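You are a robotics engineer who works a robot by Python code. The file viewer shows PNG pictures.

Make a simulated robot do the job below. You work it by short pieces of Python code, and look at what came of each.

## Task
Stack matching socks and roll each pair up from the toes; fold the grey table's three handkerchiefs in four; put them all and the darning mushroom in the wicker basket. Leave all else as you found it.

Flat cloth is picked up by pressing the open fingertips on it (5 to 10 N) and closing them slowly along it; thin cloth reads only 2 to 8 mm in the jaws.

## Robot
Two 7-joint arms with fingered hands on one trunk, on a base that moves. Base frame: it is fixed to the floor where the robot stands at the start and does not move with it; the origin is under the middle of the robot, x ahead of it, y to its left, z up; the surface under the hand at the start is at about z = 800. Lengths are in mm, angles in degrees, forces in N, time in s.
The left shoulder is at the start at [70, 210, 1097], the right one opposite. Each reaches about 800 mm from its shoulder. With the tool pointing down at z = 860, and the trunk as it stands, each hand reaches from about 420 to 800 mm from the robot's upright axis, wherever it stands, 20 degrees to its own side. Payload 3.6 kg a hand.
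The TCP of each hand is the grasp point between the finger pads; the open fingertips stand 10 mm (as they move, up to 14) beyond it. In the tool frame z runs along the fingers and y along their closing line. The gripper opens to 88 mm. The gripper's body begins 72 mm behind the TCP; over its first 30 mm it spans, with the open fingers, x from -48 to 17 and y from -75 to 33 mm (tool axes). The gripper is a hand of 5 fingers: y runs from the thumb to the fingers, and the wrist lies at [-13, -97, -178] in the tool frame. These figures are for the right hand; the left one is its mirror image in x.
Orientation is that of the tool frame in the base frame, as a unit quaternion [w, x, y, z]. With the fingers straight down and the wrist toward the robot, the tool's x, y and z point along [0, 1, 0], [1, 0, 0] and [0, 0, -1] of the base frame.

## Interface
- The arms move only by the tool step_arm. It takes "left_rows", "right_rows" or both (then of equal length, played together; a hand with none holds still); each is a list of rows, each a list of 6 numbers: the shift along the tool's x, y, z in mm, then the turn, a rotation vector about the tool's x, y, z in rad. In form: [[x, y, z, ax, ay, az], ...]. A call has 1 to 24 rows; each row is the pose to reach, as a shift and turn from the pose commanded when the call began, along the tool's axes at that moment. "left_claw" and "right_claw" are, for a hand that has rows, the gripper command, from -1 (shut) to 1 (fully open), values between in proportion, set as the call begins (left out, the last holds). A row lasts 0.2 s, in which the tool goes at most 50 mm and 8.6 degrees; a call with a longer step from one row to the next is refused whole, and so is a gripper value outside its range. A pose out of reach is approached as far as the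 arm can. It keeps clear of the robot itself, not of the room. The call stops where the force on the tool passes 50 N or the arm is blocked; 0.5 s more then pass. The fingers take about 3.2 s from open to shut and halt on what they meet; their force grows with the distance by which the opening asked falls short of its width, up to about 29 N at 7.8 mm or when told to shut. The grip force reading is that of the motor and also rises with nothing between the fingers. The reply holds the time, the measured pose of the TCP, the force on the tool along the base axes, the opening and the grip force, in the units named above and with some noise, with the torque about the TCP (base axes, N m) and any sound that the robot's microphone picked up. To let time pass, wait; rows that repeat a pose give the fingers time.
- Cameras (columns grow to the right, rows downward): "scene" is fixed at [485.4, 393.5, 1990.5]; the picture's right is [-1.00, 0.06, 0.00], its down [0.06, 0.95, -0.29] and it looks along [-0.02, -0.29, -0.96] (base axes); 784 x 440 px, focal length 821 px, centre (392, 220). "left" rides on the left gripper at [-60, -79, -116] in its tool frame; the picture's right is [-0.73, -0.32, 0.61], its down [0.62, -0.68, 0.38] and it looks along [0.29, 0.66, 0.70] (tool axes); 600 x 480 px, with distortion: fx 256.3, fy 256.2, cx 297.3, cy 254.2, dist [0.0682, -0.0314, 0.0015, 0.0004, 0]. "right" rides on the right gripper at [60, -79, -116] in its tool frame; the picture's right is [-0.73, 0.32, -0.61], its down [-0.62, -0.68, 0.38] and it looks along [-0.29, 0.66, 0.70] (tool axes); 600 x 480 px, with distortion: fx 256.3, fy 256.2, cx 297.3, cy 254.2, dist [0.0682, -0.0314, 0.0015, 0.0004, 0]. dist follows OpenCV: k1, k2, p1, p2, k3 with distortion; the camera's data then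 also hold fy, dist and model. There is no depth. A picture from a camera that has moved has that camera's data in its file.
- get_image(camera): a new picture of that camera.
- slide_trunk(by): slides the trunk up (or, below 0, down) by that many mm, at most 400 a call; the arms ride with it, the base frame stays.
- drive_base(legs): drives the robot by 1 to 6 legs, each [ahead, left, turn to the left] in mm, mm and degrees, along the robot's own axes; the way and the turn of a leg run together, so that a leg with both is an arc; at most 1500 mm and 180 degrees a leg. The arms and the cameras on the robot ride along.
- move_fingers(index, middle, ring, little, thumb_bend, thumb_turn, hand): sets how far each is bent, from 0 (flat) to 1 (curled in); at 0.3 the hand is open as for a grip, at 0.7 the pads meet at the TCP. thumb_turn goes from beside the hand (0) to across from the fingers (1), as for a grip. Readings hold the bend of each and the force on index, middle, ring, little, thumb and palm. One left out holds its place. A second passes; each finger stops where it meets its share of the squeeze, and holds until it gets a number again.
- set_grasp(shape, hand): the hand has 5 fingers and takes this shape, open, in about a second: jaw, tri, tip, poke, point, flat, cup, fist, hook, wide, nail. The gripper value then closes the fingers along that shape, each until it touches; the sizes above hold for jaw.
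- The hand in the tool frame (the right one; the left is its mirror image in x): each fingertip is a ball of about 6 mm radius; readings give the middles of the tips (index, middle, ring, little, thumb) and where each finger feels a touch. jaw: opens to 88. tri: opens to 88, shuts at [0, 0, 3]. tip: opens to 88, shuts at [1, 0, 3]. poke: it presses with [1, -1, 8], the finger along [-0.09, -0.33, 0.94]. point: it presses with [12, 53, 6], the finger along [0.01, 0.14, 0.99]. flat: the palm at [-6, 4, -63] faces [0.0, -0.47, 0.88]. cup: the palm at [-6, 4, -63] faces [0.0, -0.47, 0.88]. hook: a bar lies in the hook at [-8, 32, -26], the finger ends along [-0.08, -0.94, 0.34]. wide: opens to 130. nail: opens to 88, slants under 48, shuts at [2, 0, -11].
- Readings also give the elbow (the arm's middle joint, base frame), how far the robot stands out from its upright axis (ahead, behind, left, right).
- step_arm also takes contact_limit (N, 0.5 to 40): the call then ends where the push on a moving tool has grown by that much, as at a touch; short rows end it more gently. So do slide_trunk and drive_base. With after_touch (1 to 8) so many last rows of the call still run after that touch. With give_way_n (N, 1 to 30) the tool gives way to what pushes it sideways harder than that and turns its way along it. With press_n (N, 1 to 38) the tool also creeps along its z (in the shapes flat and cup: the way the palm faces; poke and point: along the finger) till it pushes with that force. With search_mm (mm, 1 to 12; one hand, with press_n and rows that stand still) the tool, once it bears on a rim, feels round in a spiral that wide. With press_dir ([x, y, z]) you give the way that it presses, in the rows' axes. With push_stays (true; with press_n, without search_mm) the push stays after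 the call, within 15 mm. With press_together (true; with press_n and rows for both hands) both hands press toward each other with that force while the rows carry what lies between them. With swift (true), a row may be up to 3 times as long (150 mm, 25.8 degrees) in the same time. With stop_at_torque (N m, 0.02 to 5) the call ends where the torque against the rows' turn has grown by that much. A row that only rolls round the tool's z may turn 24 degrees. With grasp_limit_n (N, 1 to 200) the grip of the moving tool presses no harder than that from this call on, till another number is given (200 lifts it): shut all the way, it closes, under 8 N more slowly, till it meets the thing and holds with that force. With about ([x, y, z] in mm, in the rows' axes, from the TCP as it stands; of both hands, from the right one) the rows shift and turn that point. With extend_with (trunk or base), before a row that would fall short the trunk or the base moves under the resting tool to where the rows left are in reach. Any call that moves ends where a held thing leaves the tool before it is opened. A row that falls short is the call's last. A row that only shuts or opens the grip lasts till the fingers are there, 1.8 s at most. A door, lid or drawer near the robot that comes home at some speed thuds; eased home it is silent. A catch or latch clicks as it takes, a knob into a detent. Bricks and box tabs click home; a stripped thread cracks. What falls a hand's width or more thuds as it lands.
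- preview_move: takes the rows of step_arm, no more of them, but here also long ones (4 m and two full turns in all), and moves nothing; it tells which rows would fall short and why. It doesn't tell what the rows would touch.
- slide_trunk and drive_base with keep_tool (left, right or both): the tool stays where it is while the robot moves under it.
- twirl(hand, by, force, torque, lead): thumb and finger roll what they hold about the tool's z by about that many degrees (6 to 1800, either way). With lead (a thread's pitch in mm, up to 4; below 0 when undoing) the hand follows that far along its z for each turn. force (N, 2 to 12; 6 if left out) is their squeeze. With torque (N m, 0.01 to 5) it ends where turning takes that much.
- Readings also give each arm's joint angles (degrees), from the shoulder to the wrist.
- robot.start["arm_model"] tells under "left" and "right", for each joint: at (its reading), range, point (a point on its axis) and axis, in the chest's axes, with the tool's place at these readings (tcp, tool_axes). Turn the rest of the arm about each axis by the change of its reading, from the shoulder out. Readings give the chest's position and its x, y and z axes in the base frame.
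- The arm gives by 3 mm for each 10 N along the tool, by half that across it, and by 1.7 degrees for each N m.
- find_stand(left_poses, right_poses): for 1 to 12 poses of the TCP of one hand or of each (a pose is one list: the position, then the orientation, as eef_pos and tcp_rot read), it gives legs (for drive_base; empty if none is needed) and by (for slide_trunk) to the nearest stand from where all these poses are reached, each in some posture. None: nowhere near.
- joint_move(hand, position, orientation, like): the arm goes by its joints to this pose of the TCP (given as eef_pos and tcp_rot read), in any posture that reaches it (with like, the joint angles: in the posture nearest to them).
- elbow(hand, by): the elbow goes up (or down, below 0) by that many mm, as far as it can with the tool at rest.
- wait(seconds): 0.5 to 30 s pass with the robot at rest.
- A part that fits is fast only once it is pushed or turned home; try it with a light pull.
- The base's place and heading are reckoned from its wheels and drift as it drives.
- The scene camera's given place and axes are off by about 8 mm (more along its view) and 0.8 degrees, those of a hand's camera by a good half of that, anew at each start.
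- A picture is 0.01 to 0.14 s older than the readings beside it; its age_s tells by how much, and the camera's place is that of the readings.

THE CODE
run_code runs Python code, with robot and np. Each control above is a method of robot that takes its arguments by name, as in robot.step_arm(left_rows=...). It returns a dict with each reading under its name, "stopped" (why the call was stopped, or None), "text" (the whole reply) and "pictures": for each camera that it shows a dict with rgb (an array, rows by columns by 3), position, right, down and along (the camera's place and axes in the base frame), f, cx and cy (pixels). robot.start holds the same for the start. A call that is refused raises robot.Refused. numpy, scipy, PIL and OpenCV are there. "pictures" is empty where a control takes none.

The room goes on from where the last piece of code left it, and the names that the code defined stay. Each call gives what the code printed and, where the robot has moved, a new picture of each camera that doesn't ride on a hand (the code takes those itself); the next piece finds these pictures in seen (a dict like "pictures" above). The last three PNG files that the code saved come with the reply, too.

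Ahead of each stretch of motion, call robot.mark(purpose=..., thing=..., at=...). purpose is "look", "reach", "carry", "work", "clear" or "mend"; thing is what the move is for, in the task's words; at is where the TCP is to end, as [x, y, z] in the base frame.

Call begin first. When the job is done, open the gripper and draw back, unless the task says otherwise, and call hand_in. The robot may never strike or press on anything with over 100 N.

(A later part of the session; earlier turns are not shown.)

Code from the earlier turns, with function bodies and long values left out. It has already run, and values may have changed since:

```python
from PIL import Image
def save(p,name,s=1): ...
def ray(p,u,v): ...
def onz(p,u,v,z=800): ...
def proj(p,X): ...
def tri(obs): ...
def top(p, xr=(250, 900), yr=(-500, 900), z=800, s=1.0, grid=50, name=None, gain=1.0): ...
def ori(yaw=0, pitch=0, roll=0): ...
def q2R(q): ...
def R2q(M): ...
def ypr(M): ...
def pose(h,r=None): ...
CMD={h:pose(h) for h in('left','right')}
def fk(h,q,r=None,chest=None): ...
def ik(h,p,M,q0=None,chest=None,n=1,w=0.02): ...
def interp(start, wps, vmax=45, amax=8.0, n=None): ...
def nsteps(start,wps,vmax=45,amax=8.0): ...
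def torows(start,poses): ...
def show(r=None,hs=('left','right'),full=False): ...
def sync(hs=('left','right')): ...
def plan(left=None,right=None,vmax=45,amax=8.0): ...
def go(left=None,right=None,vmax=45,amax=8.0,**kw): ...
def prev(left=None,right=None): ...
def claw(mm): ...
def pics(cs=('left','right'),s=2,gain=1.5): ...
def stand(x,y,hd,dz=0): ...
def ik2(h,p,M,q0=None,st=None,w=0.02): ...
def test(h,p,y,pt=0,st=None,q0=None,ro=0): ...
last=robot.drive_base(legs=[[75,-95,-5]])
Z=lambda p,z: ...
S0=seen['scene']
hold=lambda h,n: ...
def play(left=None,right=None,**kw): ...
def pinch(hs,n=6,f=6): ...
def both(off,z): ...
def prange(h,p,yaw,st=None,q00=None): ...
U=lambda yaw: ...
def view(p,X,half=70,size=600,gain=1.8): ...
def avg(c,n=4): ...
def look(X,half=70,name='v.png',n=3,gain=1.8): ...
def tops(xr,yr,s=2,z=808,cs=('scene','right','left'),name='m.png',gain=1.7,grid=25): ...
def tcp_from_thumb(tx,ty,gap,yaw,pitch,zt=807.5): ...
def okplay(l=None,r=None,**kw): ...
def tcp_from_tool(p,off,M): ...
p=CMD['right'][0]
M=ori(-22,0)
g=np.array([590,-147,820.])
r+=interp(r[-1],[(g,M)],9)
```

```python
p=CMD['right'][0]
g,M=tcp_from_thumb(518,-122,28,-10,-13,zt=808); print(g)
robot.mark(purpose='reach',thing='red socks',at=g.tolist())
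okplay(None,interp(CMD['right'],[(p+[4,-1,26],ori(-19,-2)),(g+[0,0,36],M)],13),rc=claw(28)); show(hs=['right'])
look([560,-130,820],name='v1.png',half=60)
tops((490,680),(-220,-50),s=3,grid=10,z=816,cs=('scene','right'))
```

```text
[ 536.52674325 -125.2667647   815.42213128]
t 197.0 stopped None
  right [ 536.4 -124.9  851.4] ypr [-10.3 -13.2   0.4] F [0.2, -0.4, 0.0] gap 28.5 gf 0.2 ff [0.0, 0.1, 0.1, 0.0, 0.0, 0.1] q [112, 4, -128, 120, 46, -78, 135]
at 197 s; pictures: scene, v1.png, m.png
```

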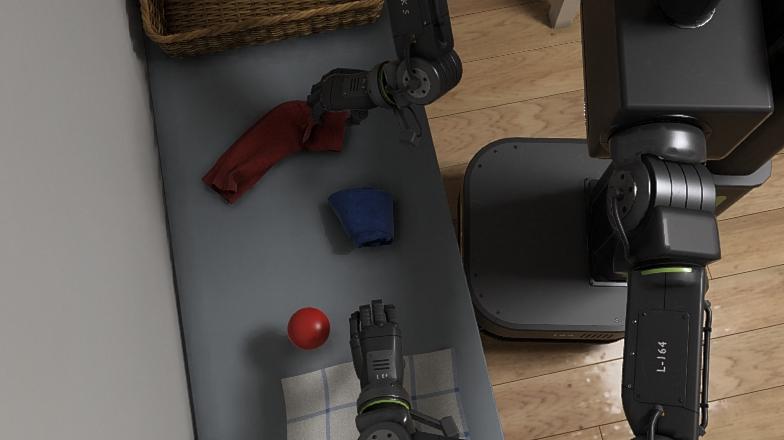

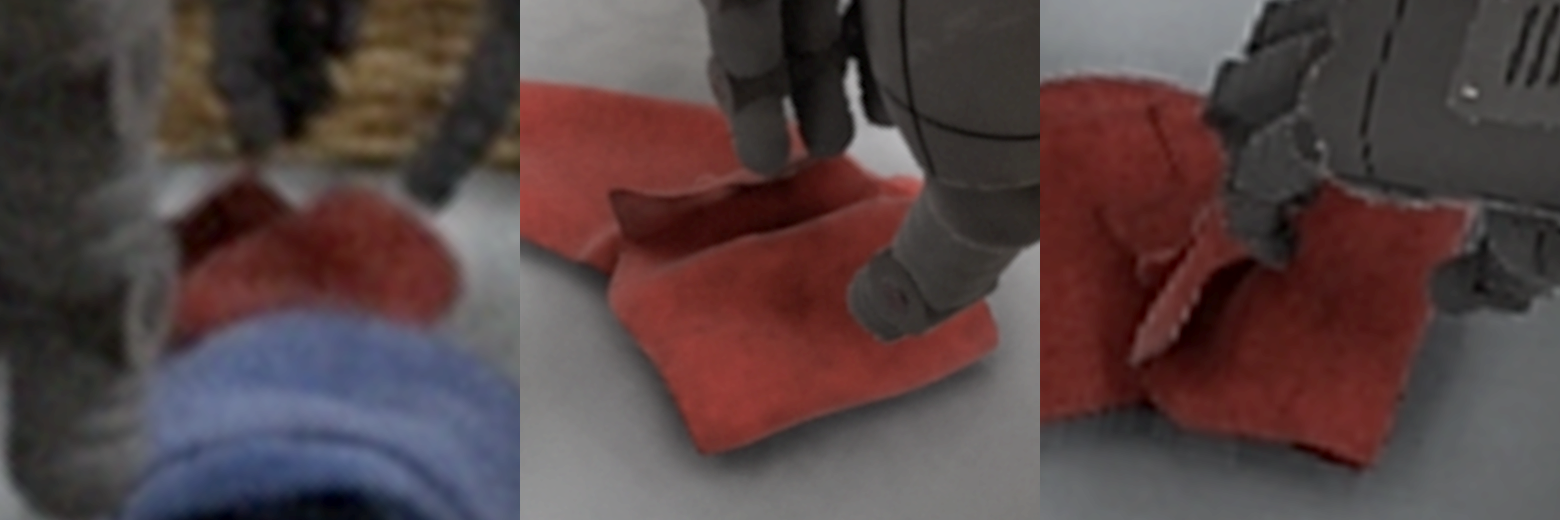

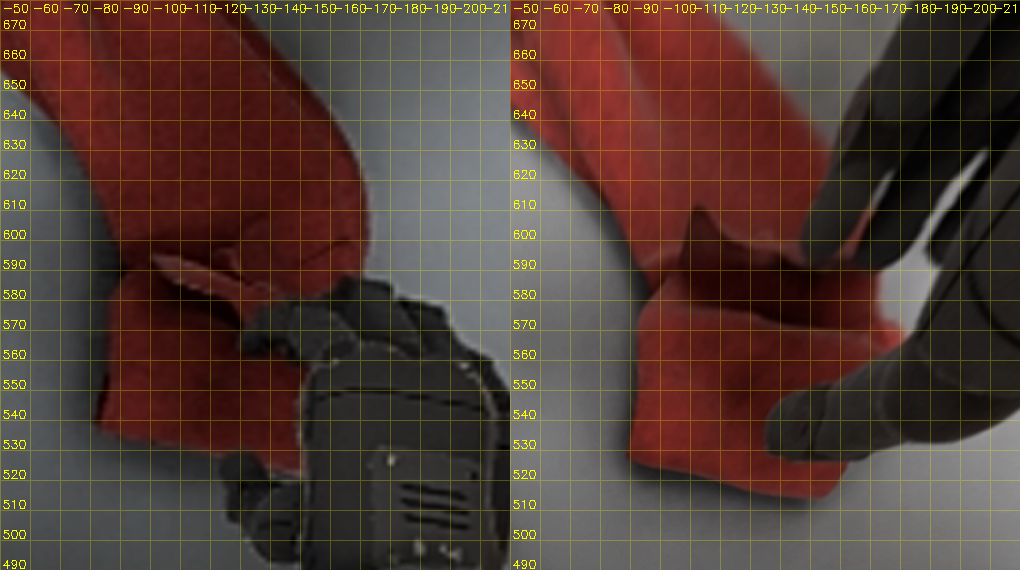

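```python
g,M=tcp_from_thumb(510,-112,28,-10,-11,zt=808); print(g)
okplay(None,interp(CMD['right'],[(g+[0,0,18],M),(g,M)],10)); show(hs=['right'])
play(None,interp(CMD['right'],[(g+[6,-1,-1],M)],n=[5])+[(g+[6,-1,-1],M)]*2,rc=-1,grasp_limit_n=10); show(hs=['right'],full=True)
look([545,-122,820],name='v1.png',half=60)
robot.mark(purpose='work',thing='red socks',at=[500,-135,838])
w=[(np.array([520,-120,845.]),ori(-7,2)),(np.array([480,-138,872.]),ori(0,20)),(np.array([452,-150,882.]),ori(5,36))]
okplay(None,interp(CMD['right'],w,12)); show(hs=['right'])
look([470,-145,845],name='v2.png',half=70)
```

```text
[ 528.77055068 -115.30975453  814.76106146]
t 198.6 stopped None
  right [ 528.8 -115.8  815. ] ypr [ -9.9 -10.9  -0.3] F [0.2, -0.3, 1.1] gap 28.5 gf 0.0 ff [0.1, 0.1, 0.1, 0.1, 0.0, 0.0] q [106, 1, -129, 116, 45, -78, 136]
t 200.8 stopped None
  right [ 535.3 -116.6  815.9] ypr [ -9.9 -11.2   0. ] F [0.8, -1.0, 6.5] gap 0.0 gf 9.9 ff [0.0, 0.1, 0.0, 0.0, 0.1, 0.0] q [106, 2, -130, 115, 45, -77, 135]
    tips [[5.1, 2.2, 3.4], [-9.0, 1.6, 3.7], [-23.3, 0.0, -0.2], [-36.5, 0.7, -11.2], [-0.1, -8.6, 4.3]] bend [0.7, 0.71, 0.72, 0.72, 0.7, 1.0] elbow [423.0, -326.0, 1166.0]
t 203.7 stopped None
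  right [ 452.2 -149.6  882.9] ypr [ 5.  35.9  0.3] F [-0.1, -0.5, -0.4] gap 0.0 gf 10.4 ff [0.1, 0.0, 0.0, 0.0, 0.0, 0.0] q [111, 21, -116, 112, 102, -66, 74]
at 204 s; pictures: scene, v1.png, v2.png
```

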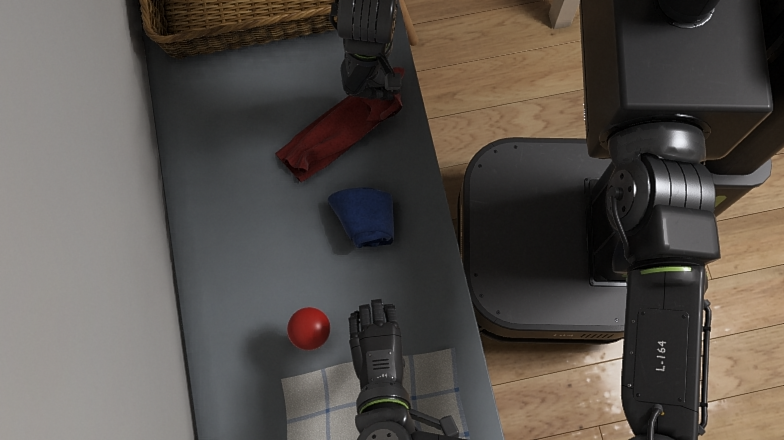

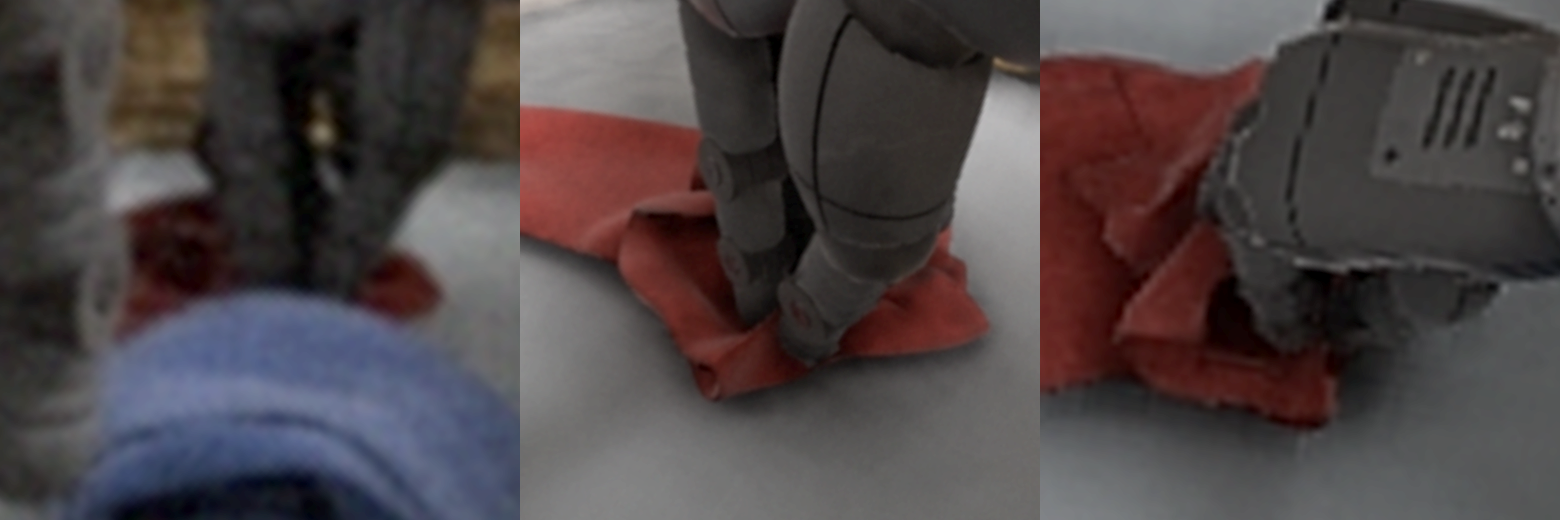

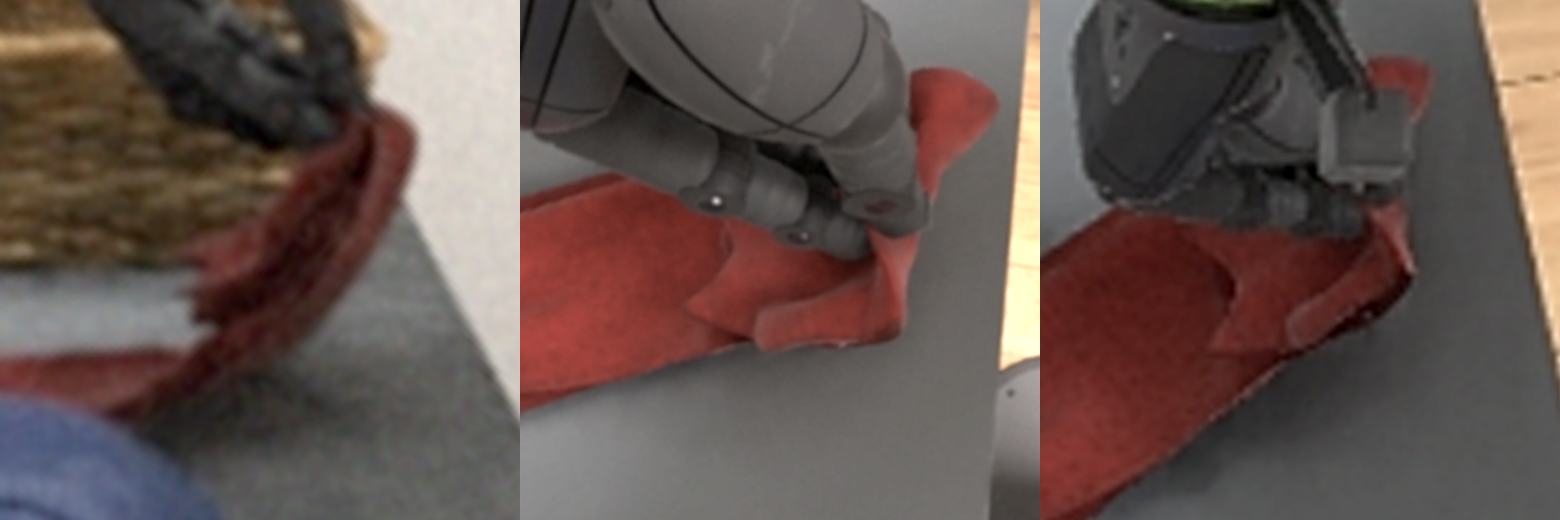

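```python
w=[(np.array([485,-135,887.]),ori(14,42)),(np.array([515,-120,882.]),ori(21,48)),(np.array([532,-112,872.]),ori(23,50))]
okplay(None,interp(CMD['right'],w,11)); show(hs=['right'])
look([510,-125,840],name='v2.png',half=70)
```

```text
t 206.2 stopped None
  right [ 531.5 -112.   871.5] ypr [23.1 50.1  0. ] F [-0.6, -1.1, 0.1] gap 0.0 gf 9.9 ff [0.0, 0.0, 0.0, 0.1, 0.1, 0.0] q [104, -1, -121, 69, 124, -79, 30]
at 206 s; pictures: scene, v2.png
```

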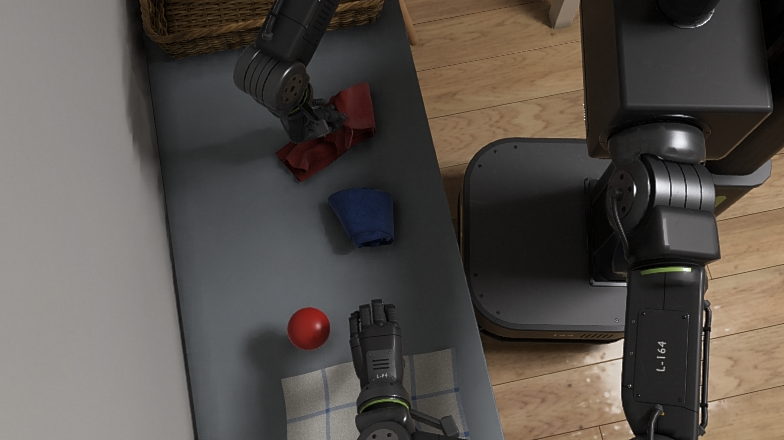

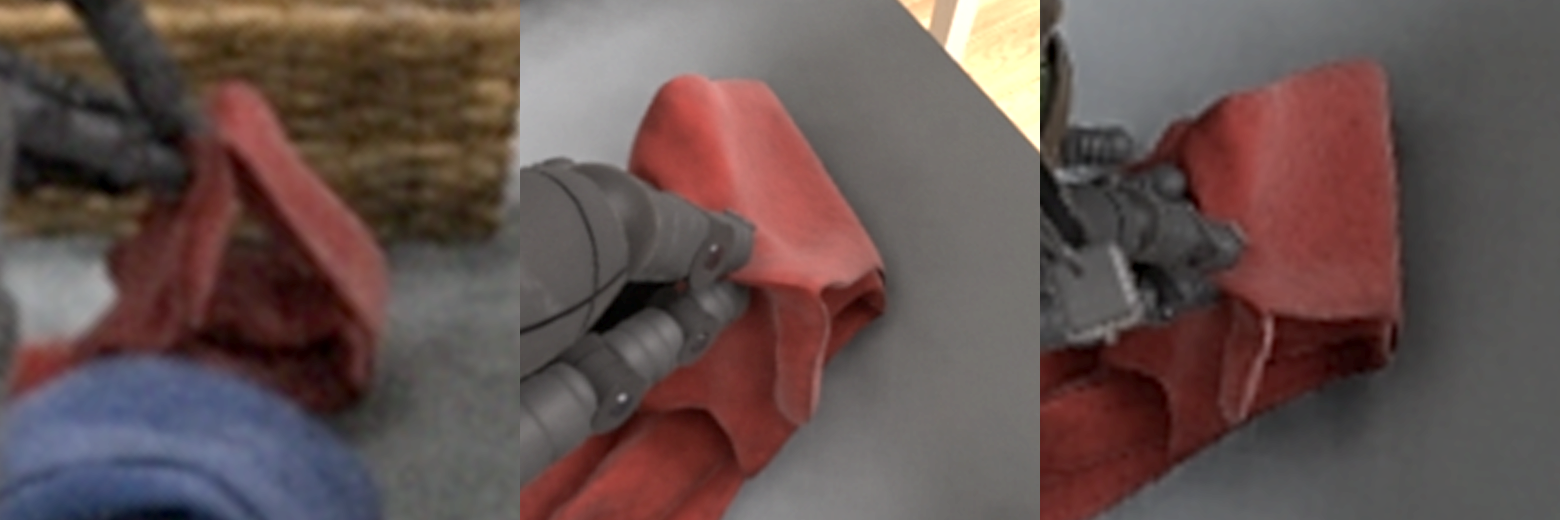

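```python
a=view(avg('left',10),[520,-120,840],60,760,2.6); b=view(avg('right',6),[540,-105,830],80,760,2.0)
Image.fromarray(np.hstack([a,b])).save('v1.png')
tops((450,660),(-200,-20),s=3,grid=10,z=812,cs=('scene','right'))
show(hs=['right'],full=True)
```

```text
t 206.2 stopped None
  right [ 531.5 -112.   871.5] ypr [23.1 50.1  0. ] F [-0.6, -1.1, 0.1] gap 0.0 gf 9.9 ff [0.0, 0.0, 0.0, 0.1, 0.1, 0.0] q [104, -1, -121, 69, 124, -79, 30]
    tips [[5.1, 2.5, 3.7], [-9.7, 0.3, 2.5], [-23.3, 0.0, -0.2], [-36.5, 0.7, -11.2], [0.0, -6.8, 2.9]] bend [0.69, 0.71, 0.72, 0.72, 0.7, 1.0] elbow [425.0, -308.0, 1159.0]
at 206 s; pictures: v1.png, m.png
```

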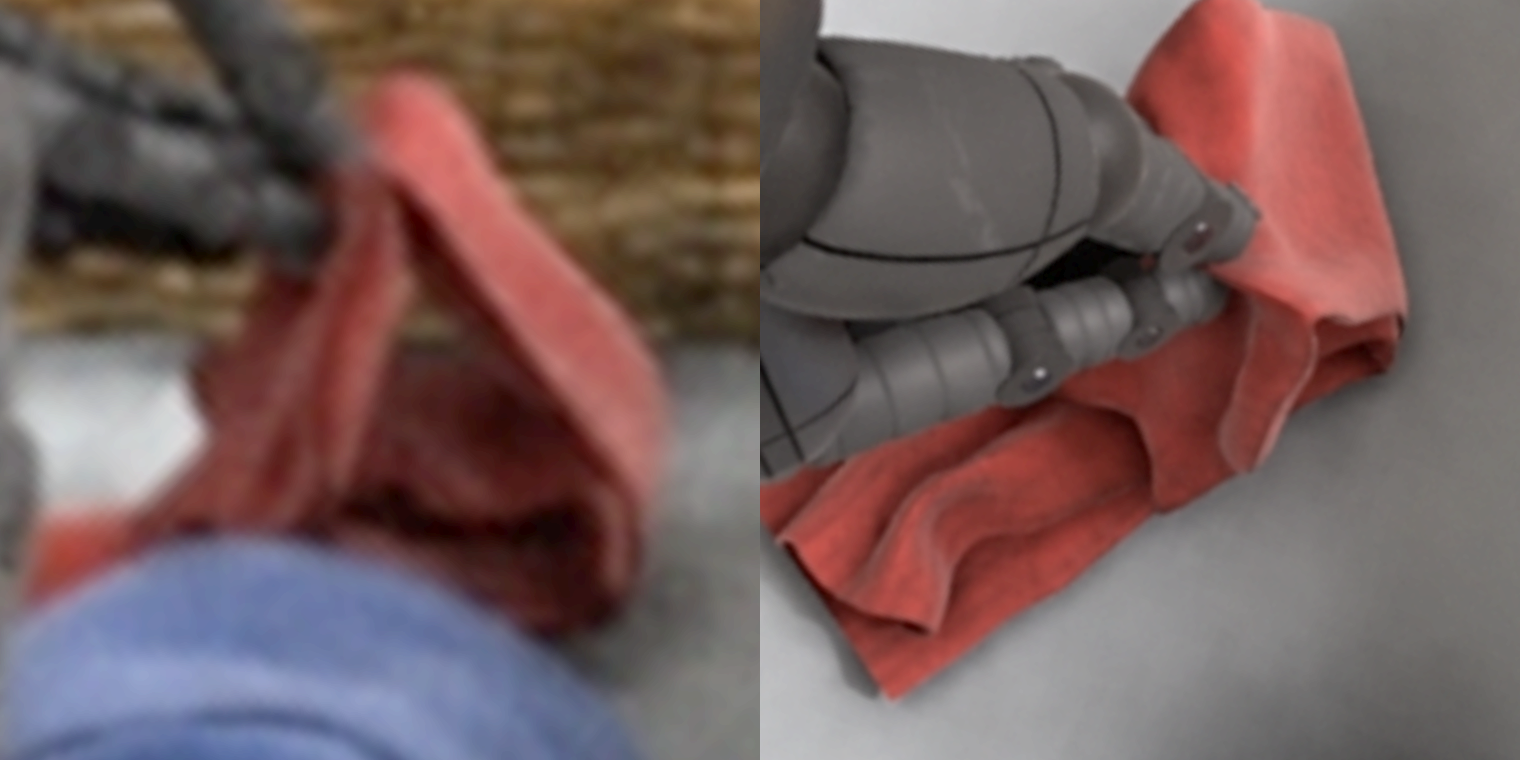

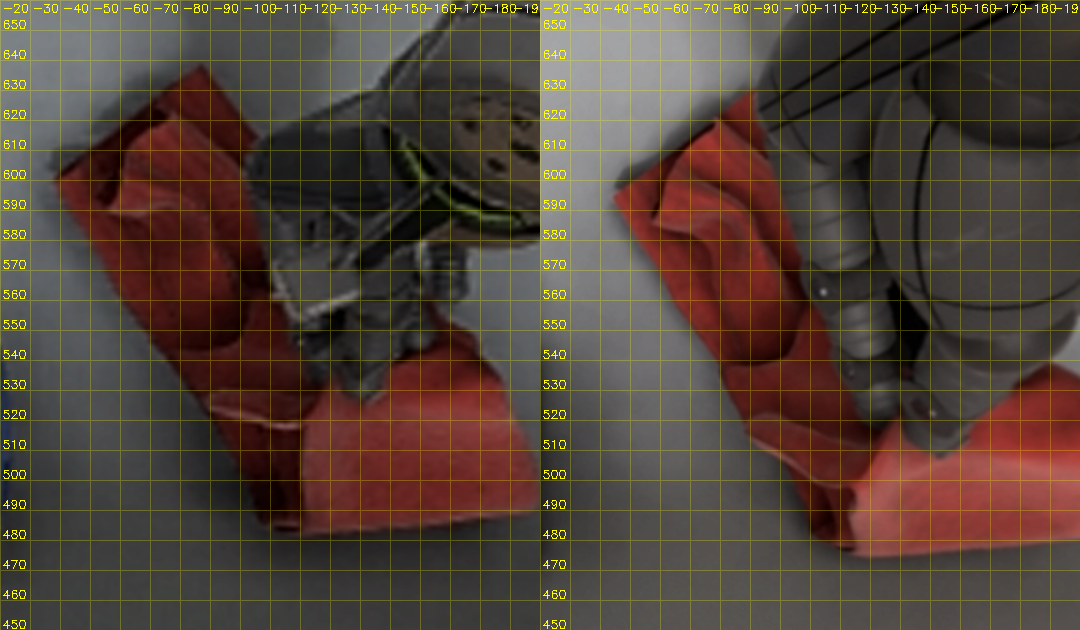

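```python
def pmax(h,p,yaw,st=None):
    q=last[h+'_joint angles'];b=None
    for pt in range(35,91,5):
        q,e=ik2(h,np.array(p,float),ori(yaw,pt),q,st,w=0.005)
        if e>2: break
        b=pt
    return b
for s in[(69,-98,-5),(140,-98,-5),(140,-98,15),(120,-150,15),(170,-120,10),(120,-60,10)]:
    st=stand(*s); print(s,[pmax('right',p,y,st) for p,y in[((480,-135,880),15),((530,-112,872),23),((560,-100,850),23),((560,-100,850),12)]])
```

```text
(69, -98, -5) [65, 55, 50, 50]
(140, -98, -5) [75, 65, 60, 60]
(140, -98, 15) [85, 75, 70, 75]
(120, -150, 15) [80, 70, 65, 70]
(170, -120, 10) [85, 75, 70, 75]
(120, -60, 10) [75, 70, 65, 70]
at 206 s; pictures: none, as the robot has not moved
```

```python
print(onz(S0,415,42,0),onz(S0,563,25,0))
robot.mark(purpose='work',thing='red socks',at=[535,-110,878])
last=robot.drive_base(legs=[[48,32,14]],keep_tool='both'); sync(); show(); print(last['robot x, y, heading'])
w=[(np.array([528,-113,880.]),ori(23,58)),(np.array([530,-112,876.]),ori(23,69))]
okplay(None,interp(CMD['right'],w,8,6)); show(hs=['right'])
a=view(avg('left',6),[520,-120,840],60,640,2.6); b=view(avg('right',4),[540,-105,830],80,640,2.0)
Image.fromarray(np.hstack([a,b])).save('v1.png')
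```

```text
[ 3.58301240e+02 -7.19915820e+02 -2.27373675e-13] [ -49.47709778 -748.50835326    0.        ]
t 209.1 stopped None
  left [479.9 201.1 886.4] ypr [-88.  -27.9  -0.2] F [-0.8, 3.1, -1.1] gap 35.0 gf 0.1 ff [0.1, 0.1, 0.1, 0.1, 0.0, 0.1] q [35, 68, -41, 106, 135, -71, -79]
  right [ 531.5 -111.   872. ] ypr [22.8 50.4 -0.3] F [0.0, -0.7, -0.1] gap 0.0 gf 10.0 ff [0.1, 0.1, 0.0, 0.0, 0.0, 0.1] q [115, 26, -129, 103, 119, -69, 46]
[117.7, -64.6, 9.2]
t 210.4 stopped None
  right [ 530.3 -111.2  875.7] ypr [22.5 69.2 -0.5] F [-0.7, -1.7, 0.0] gap 0.0 gf 9.9 ff [0.0, 0.0, 0.1, 0.0, 0.0, 0.1] q [112, 16, -137, 86, 139, -81, 31]
at 211 s; pictures: scene, v1.png
```

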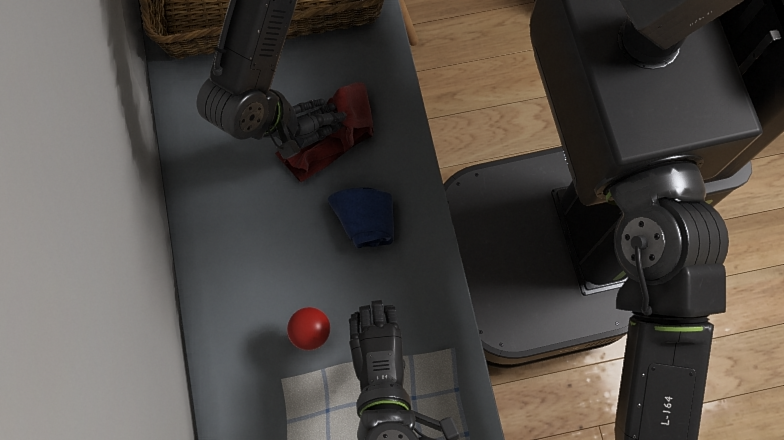

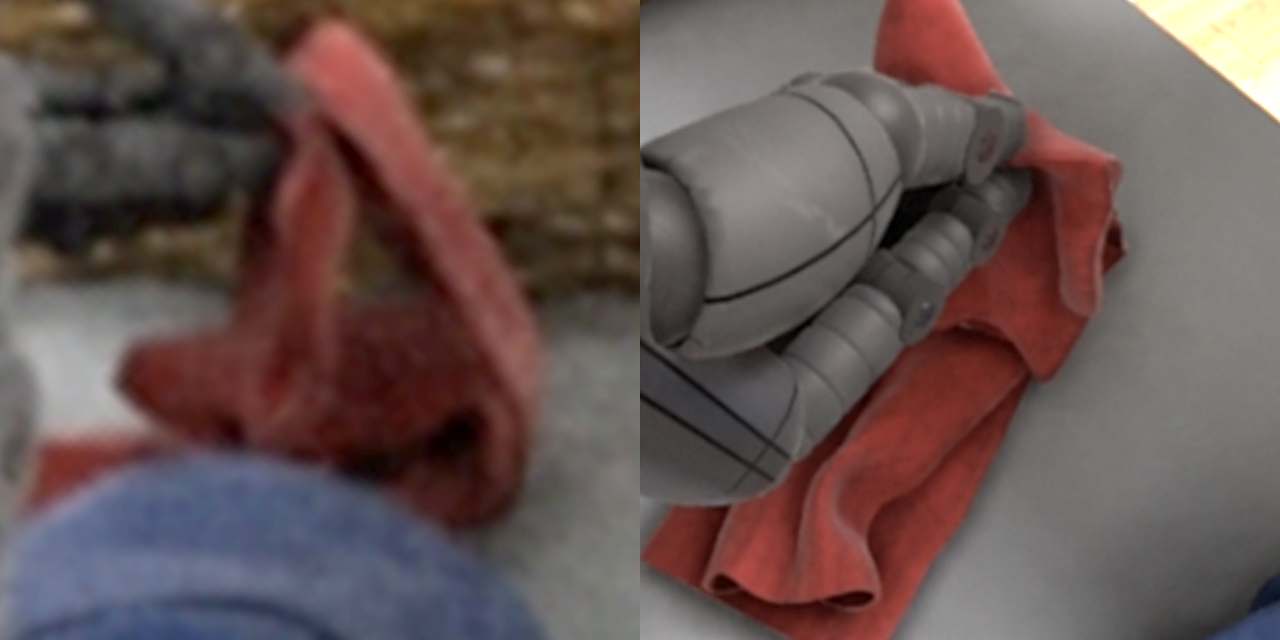

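```python
w=[(np.array([541,-106,868.]),ori(24,68)),(np.array([552,-101,856.]),ori(24,63))]
okplay(None,interp(CMD['right'],w,6,5)); show(hs=['right'])
a=view(avg('left',6),[525,-120,835],60,640,2.6); b=view(avg('right',4),[540,-105,830],80,640,2.0)
Image.fromarray(np.hstack([a,b])).save('v1.png')
```

```text
t 212.3 stopped None
  right [ 551.7 -101.2  856. ] ypr [24.5 62.8  0.3] F [-0.6, -1.5, -0.4] gap 0.0 gf 10.0 ff [0.0, 0.0, 0.0, 0.1, 0.1, 0.0] q [110, 15, -136, 84, 135, -76, 30]
at 212 s; pictures: scene, v1.png
```

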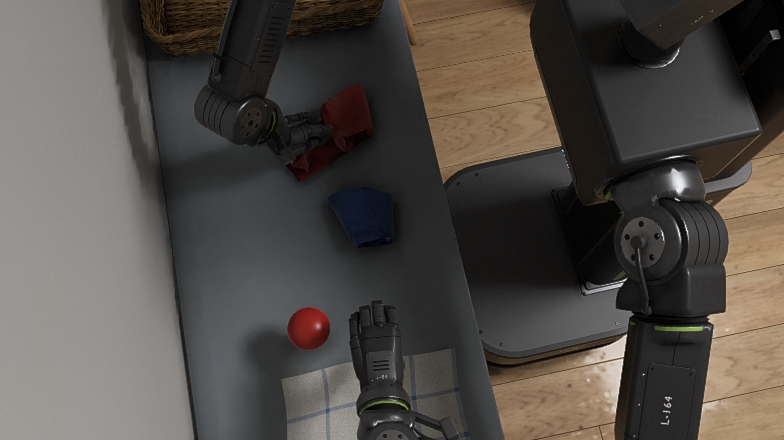

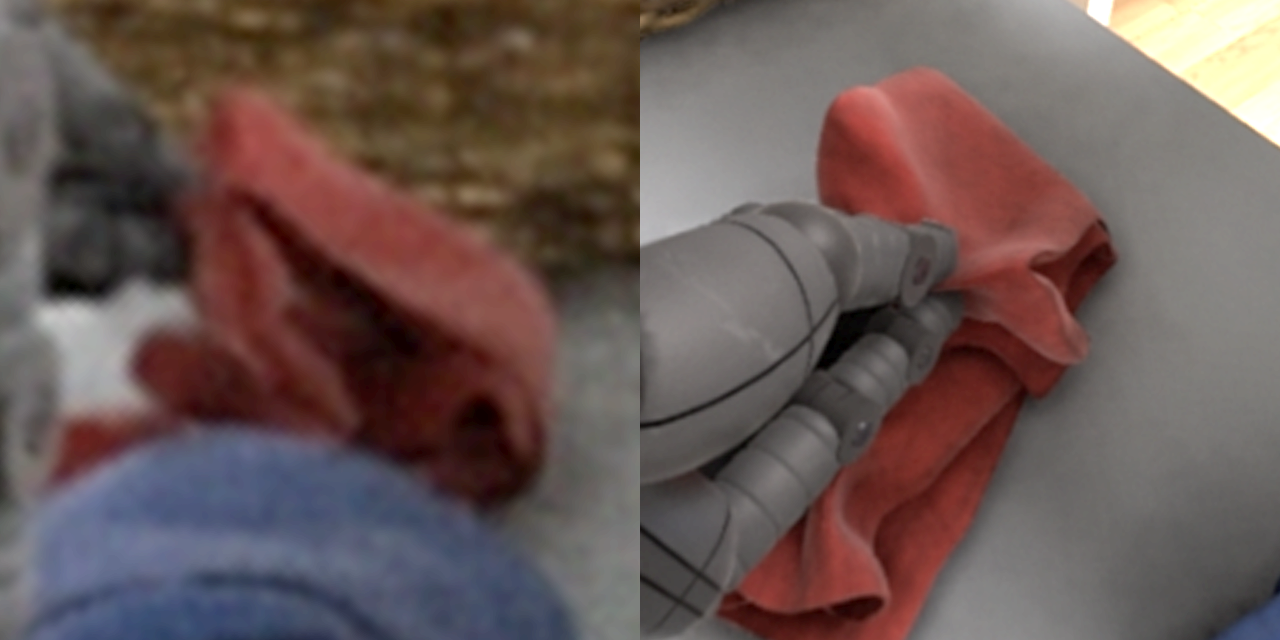

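```python
p1=np.array([542,-106,841.]); M=ori(24,52)
okplay(None,interp(CMD['right'],[(np.array([549,-103,847.]),ori(24,56)),(p1,M)],6,5)); show(hs=['right'])
robot.mark(purpose='clear',thing='red socks',at=(Z(p1,885)).tolist())
play(None,interp(CMD['right'],[(p1+[2,1,6],ori(24,48))],n=[4]),rc=claw(20))
okplay(None,interp(CMD['right'],[(p1-14*M[:,2]+[0,0,14],ori(24,40)),(Z(p1,888)+[-20,-12,0],ori(18,10))],12),rc=claw(46)); show(hs=['right'])
look([525,-120,820],name='v1.png',half=70)
tops((450,660),(-200,-10),s=2.7,grid=25,z=818)
```

```text
t 213.6 stopped None
  right [ 542.2 -105.9  841.5] ypr [24.1 52.   0.2] F [0.1, -0.7, -0.3] gap 0.0 gf 9.5 ff [0.0, 0.0, 0.1, 0.0, 0.0, 0.0] q [113, 21, -135, 97, 123, -64, 40]
t 216.9 stopped None
  right [ 521.5 -117.6  888.6] ypr [18.   9.9 -0.1] F [0.5, -0.4, -0.2] gap 46.0 gf 0.1 ff [0.0, 0.1, 0.0, 0.1, 0.0, 0.1] q [119, 44, -125, 139, 64, -64, 92]
at 217 s; pictures: scene, v1.png, m.png
```

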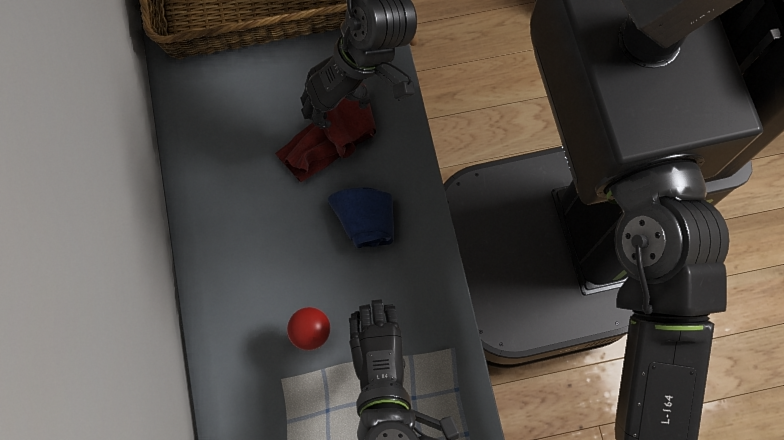

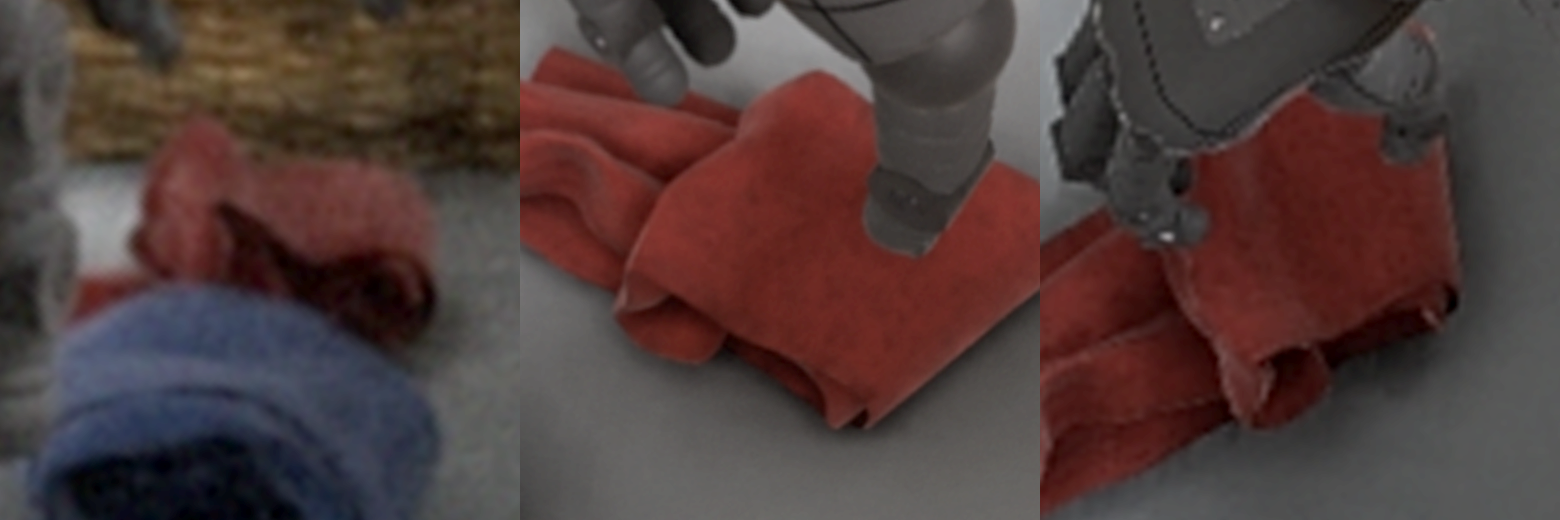

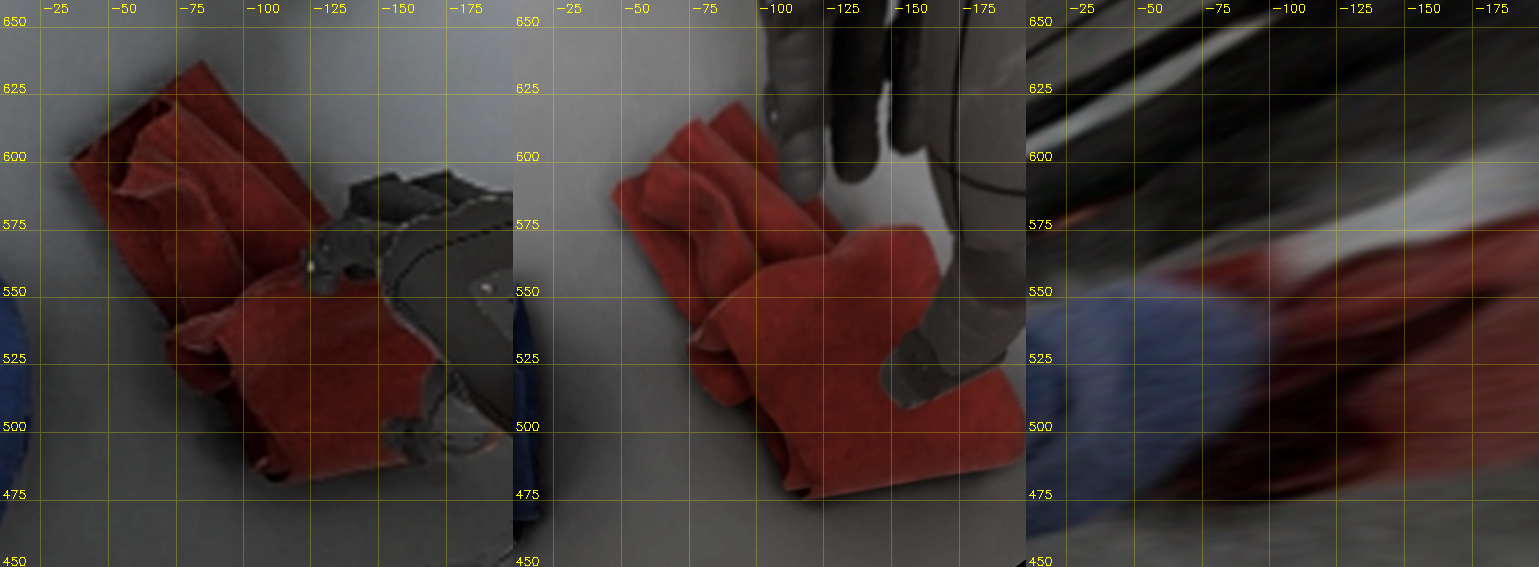

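```python
g,M=tcp_from_thumb(508,-137,50,27,-13,zt=812.5); print(g)
robot.mark(purpose='reach',thing='red socks',at=g.tolist())
w=[(g+[0,0,36],M),(g,M)]
okplay(None,interp(CMD['right'],w[:1],20)+interp(w[0],w[1:],10),rc=claw(50)); show(hs=['right'])
look([530,-125,820],name='v1.png',half=65)
play(None,interp(CMD['right'],[(g+[0,0,-1],M)],n=[8]),rc=claw(10),grasp_limit_n=8); show(hs=['right'],full=True)
look([530,-125,820],name='v2.png',half=65)
```

```text
[ 534.31197405 -123.59337959  822.39659288]
Traceback (most recent call last):
  File "code62", line 5, in <module>
    okplay(None,interp(CMD['right'],w[:1],20)+interp(w[0],w[1:],10),rc=claw(50)); show(hs=['right'])
    ~~~~~~^^^^^^^^^^^^^^^^^^^^^^^^^^^^^^^^^^^^^^^^^^^^^^^^^^^^^^^^^^^^^^^^^^^^^^
  File "code35", line 9, in okplay
    if 'every row is in reach' not in t: raise RuntimeError(t)
                                         ^^^^^^^^^^^^^^^^^^^^^
RuntimeError: right hand would fall short: row 3, 4, 5, 6, 7 (row 3: joint 4 at its end (1 is at the shoulder); short by 8.0 mm and 6.0 degrees; another posture of the arm reaches the last pose; with extend_with the robot looks for a place from which the rows are in reach)
right fingertips at the last pose, as now bent (base frame): [[558.0, -106.0, 826.0], [564.0, -118.0, 826.0], [570.0, -131.0, 828.0], [575.0, -142.0, 839.0], [509.0, -137.0, 813.0]]
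at 217 s; pictures: scene
```

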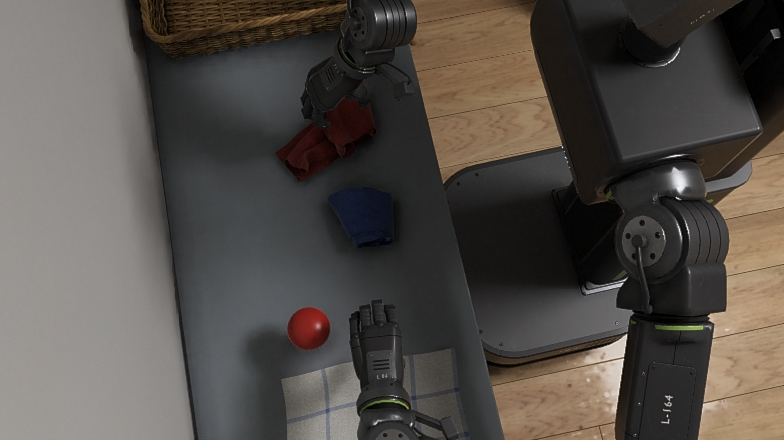

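```python
for dz in(0,60,120,180):
    st=stand(117.7,-64.6,9.2,dz); print(dz,[prange('right',p,y,st) for p,y in[((534,-124,825),27),((505,-145,820),20),((520,-130,850),27),((560,-110,840),27)]], round(ik2('left',*pose('left'),None,st)[1],1))
```

```text
0 [[5, 65], [15, 75], [5, 65], [-15, 65]] 0.0
60 [[-45, 65], [-5, 75], [-5, 75], [-45, 65]] 0.0
120 [[-45, 75], [-45, 75], [-45, 75], [-45, 65]] 0.0
180 [[-45, 65], [-45, 75], [-45, 75], [-45, 65]] 0.0
at 217 s; pictures: none, as the robot has not moved
```

```python
last=robot.slide_trunk(by=120,keep_tool='both'); sync(); show()
g,M=tcp_from_thumb(508,-137,50,27,-18,zt=812); print(g)
w=[(g+[0,0,36],M),(g,M)]
okplay(None,interp(CMD['right'],w[:1],20)+interp(w[0],w[1:],10),rc=claw(50)); show(hs=['right'],full=True)
look([530,-125,820],name='v1.png',half=65)
play(None,interp(CMD['right'],[(g+[0,0,-3],M)],n=[8]),rc=claw(10),grasp_limit_n=8); show(hs=['right'],full=True)
look([530,-125,820],name='v2.png',half=65)
```

```text
t 219.2 stopped None
  left [480.  201.2 885.1] ypr [-88.  -27.9  -0.2] F [-0.3, 2.4, -1.0] gap 35.0 gf 0.0 ff [0.0, 0.1, 0.0, 0.1, 0.0, 0.0] q [27, 60, -46, 94, 130, -69, -94]
  right [ 521.5 -117.9  887.3] ypr [18.  10.1 -0.2] F [0.2, -0.5, -0.5] gap 46.0 gf 0.0 ff [0.1, 0.0, 0.0, 0.0, 0.0, 0.1] q [100, 39, -132, 132, 39, -61, 103]
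[ 533.44331591 -124.03598302  824.43269637]
t 221.2 stopped None
  right [ 532.3 -123.7  827.1] ypr [ 26.8 -18.    0.1] F [-0.4, -1.1, 6.2] gap 48.3 gf 0.1 ff [0.1, 0.0, 0.0, 0.0, 0.0, 0.0] q [67, 51, -124, 128, -21, -64, 106]
    tips [[4.8, 31.0, 2.6], [-8.7, 31.0, 3.8], [-23.2, 31.5, -0.4], [-36.0, 33.1, -10.5], [0.0, -31.1, 2.0]] bend [0.48, 0.48, 0.47, 0.47, 0.49, 1.0] elbow [443.0, -450.0, 1118.0]
t 224.7 stopped None
  right [ 534.2 -124.5  823.6] ypr [ 27.3 -18.1  -0. ] F [0.5, -0.6, 0.8] gap 8.4 gf 0.6 ff [0.1, 0.1, 0.0, 0.0, 0.0, 0.1] q [66, 51, -124, 127, -21, -63, 106]
    tips [[5.5, 11.0, 2.6], [-9.2, 8.1, 3.0], [-23.1, 3.9, -0.6], [-35.9, 6.0, -9.7], [-0.1, -9.2, 2.1]] bend [0.67, 0.68, 0.71, 0.71, 0.66, 1.0] elbow [442.0, -450.0, 1117.0]
at 225 s; pictures: scene, v1.png, v2.png
```

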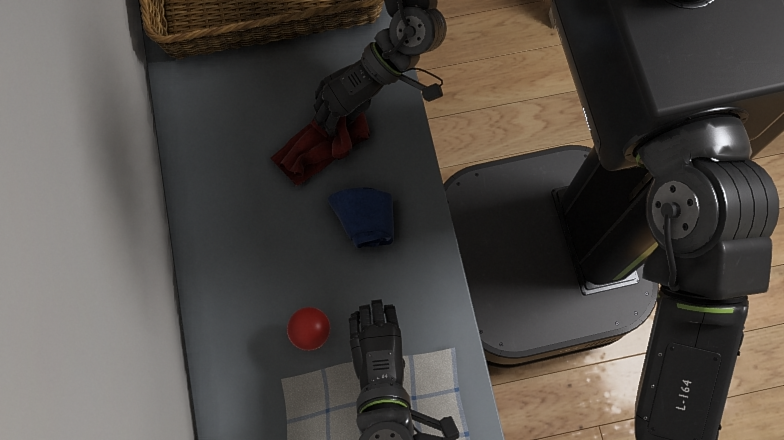

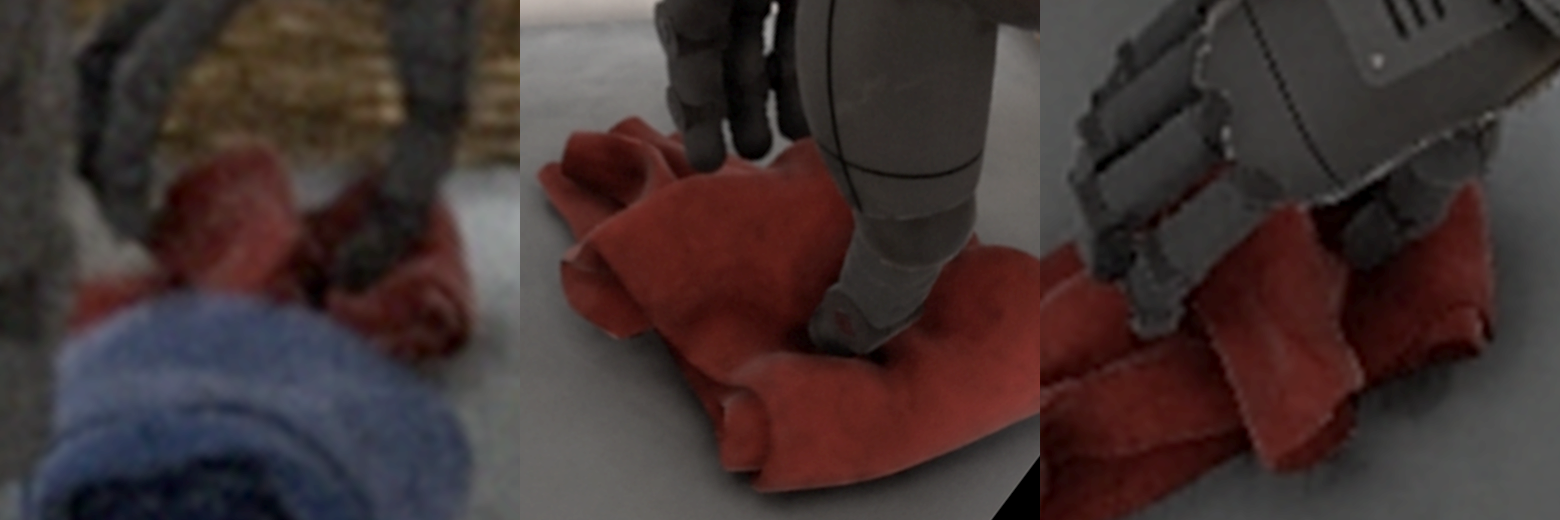

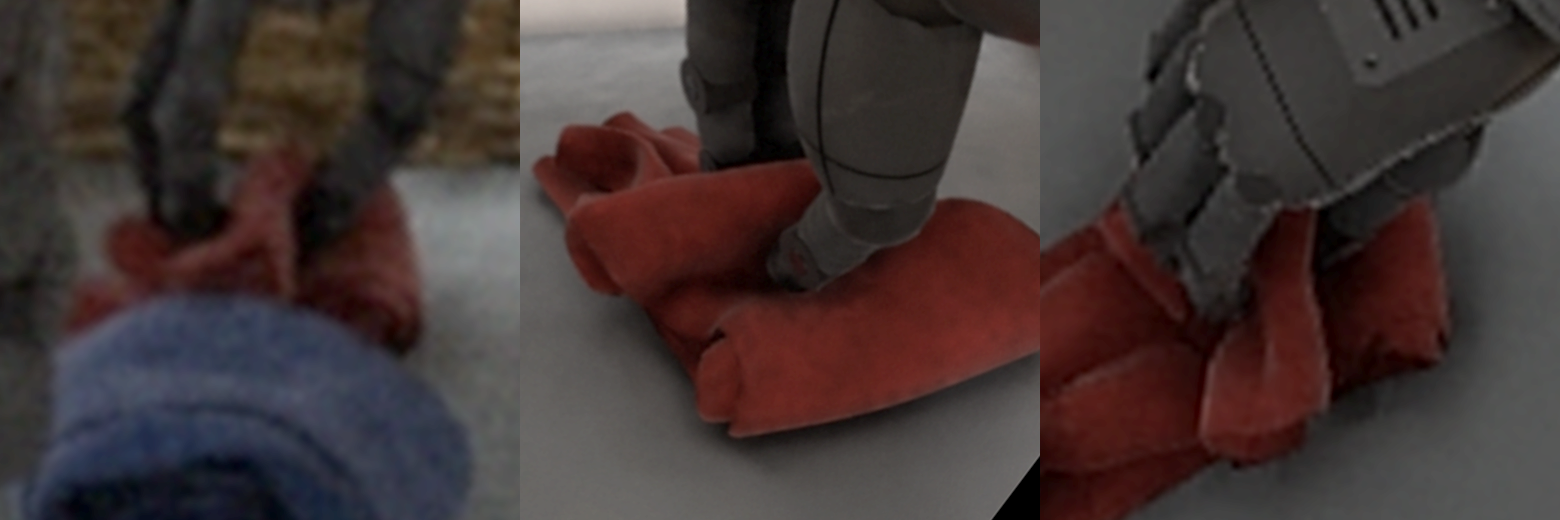

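```python
robot.mark(purpose='mend',thing='red socks',at=[545,-120,820])
g2,M2=tcp_from_thumb(515,-136,56,27,-8,zt=813); print(g2)
okplay(None,interp(CMD['right'],[(g+[5,2,9],M),(g2+[0,0,14],ori(27,-14)),(g2,M2)],n=[3,5,3]),rc=claw(56)); show(hs=['right'])
look([540,-122,820],name='v1.png',half=65)
play(None,interp(CMD['right'],[(g2-8*U(27)+[0,0,0],M2)],n=[9]),rc=claw(12),grasp_limit_n=8); show(hs=['right'],full=True)
look([535,-125,820],name='v2.png',half=65)
```

```text
[ 544.62738812 -120.90409175  820.70268964]
t 228.1 stopped None
  right [ 544.9 -120.6  822. ] ypr [26.8 -8.   0.3] F [0.1, -0.3, 6.2] gap 57.4 gf 0.1 ff [0.0, 0.1, 0.0, 0.1, 0.0, 0.1] q [74, 48, -123, 125, -2, -59, 100]
t 230.5 stopped None
  right [ 537.5 -124.5  822.5] ypr [26.9 -8.   0.1] F [0.6, -0.1, 0.9] gap 9.1 gf 1.9 ff [0.0, 0.0, 0.1, 0.1, 0.0, 0.0] q [74, 49, -125, 127, -3, -60, 101]
    tips [[5.1, 6.4, 2.9], [-8.8, 5.9, 2.7], [-23.4, 1.2, 1.3], [-36.9, 2.2, -9.0], [-0.4, -13.7, 1.6]] bend [0.7, 0.7, 0.71, 0.71, 0.62, 1.0] elbow [460.0, -439.0, 1140.0]
at 231 s; pictures: scene, v1.png, v2.png
```

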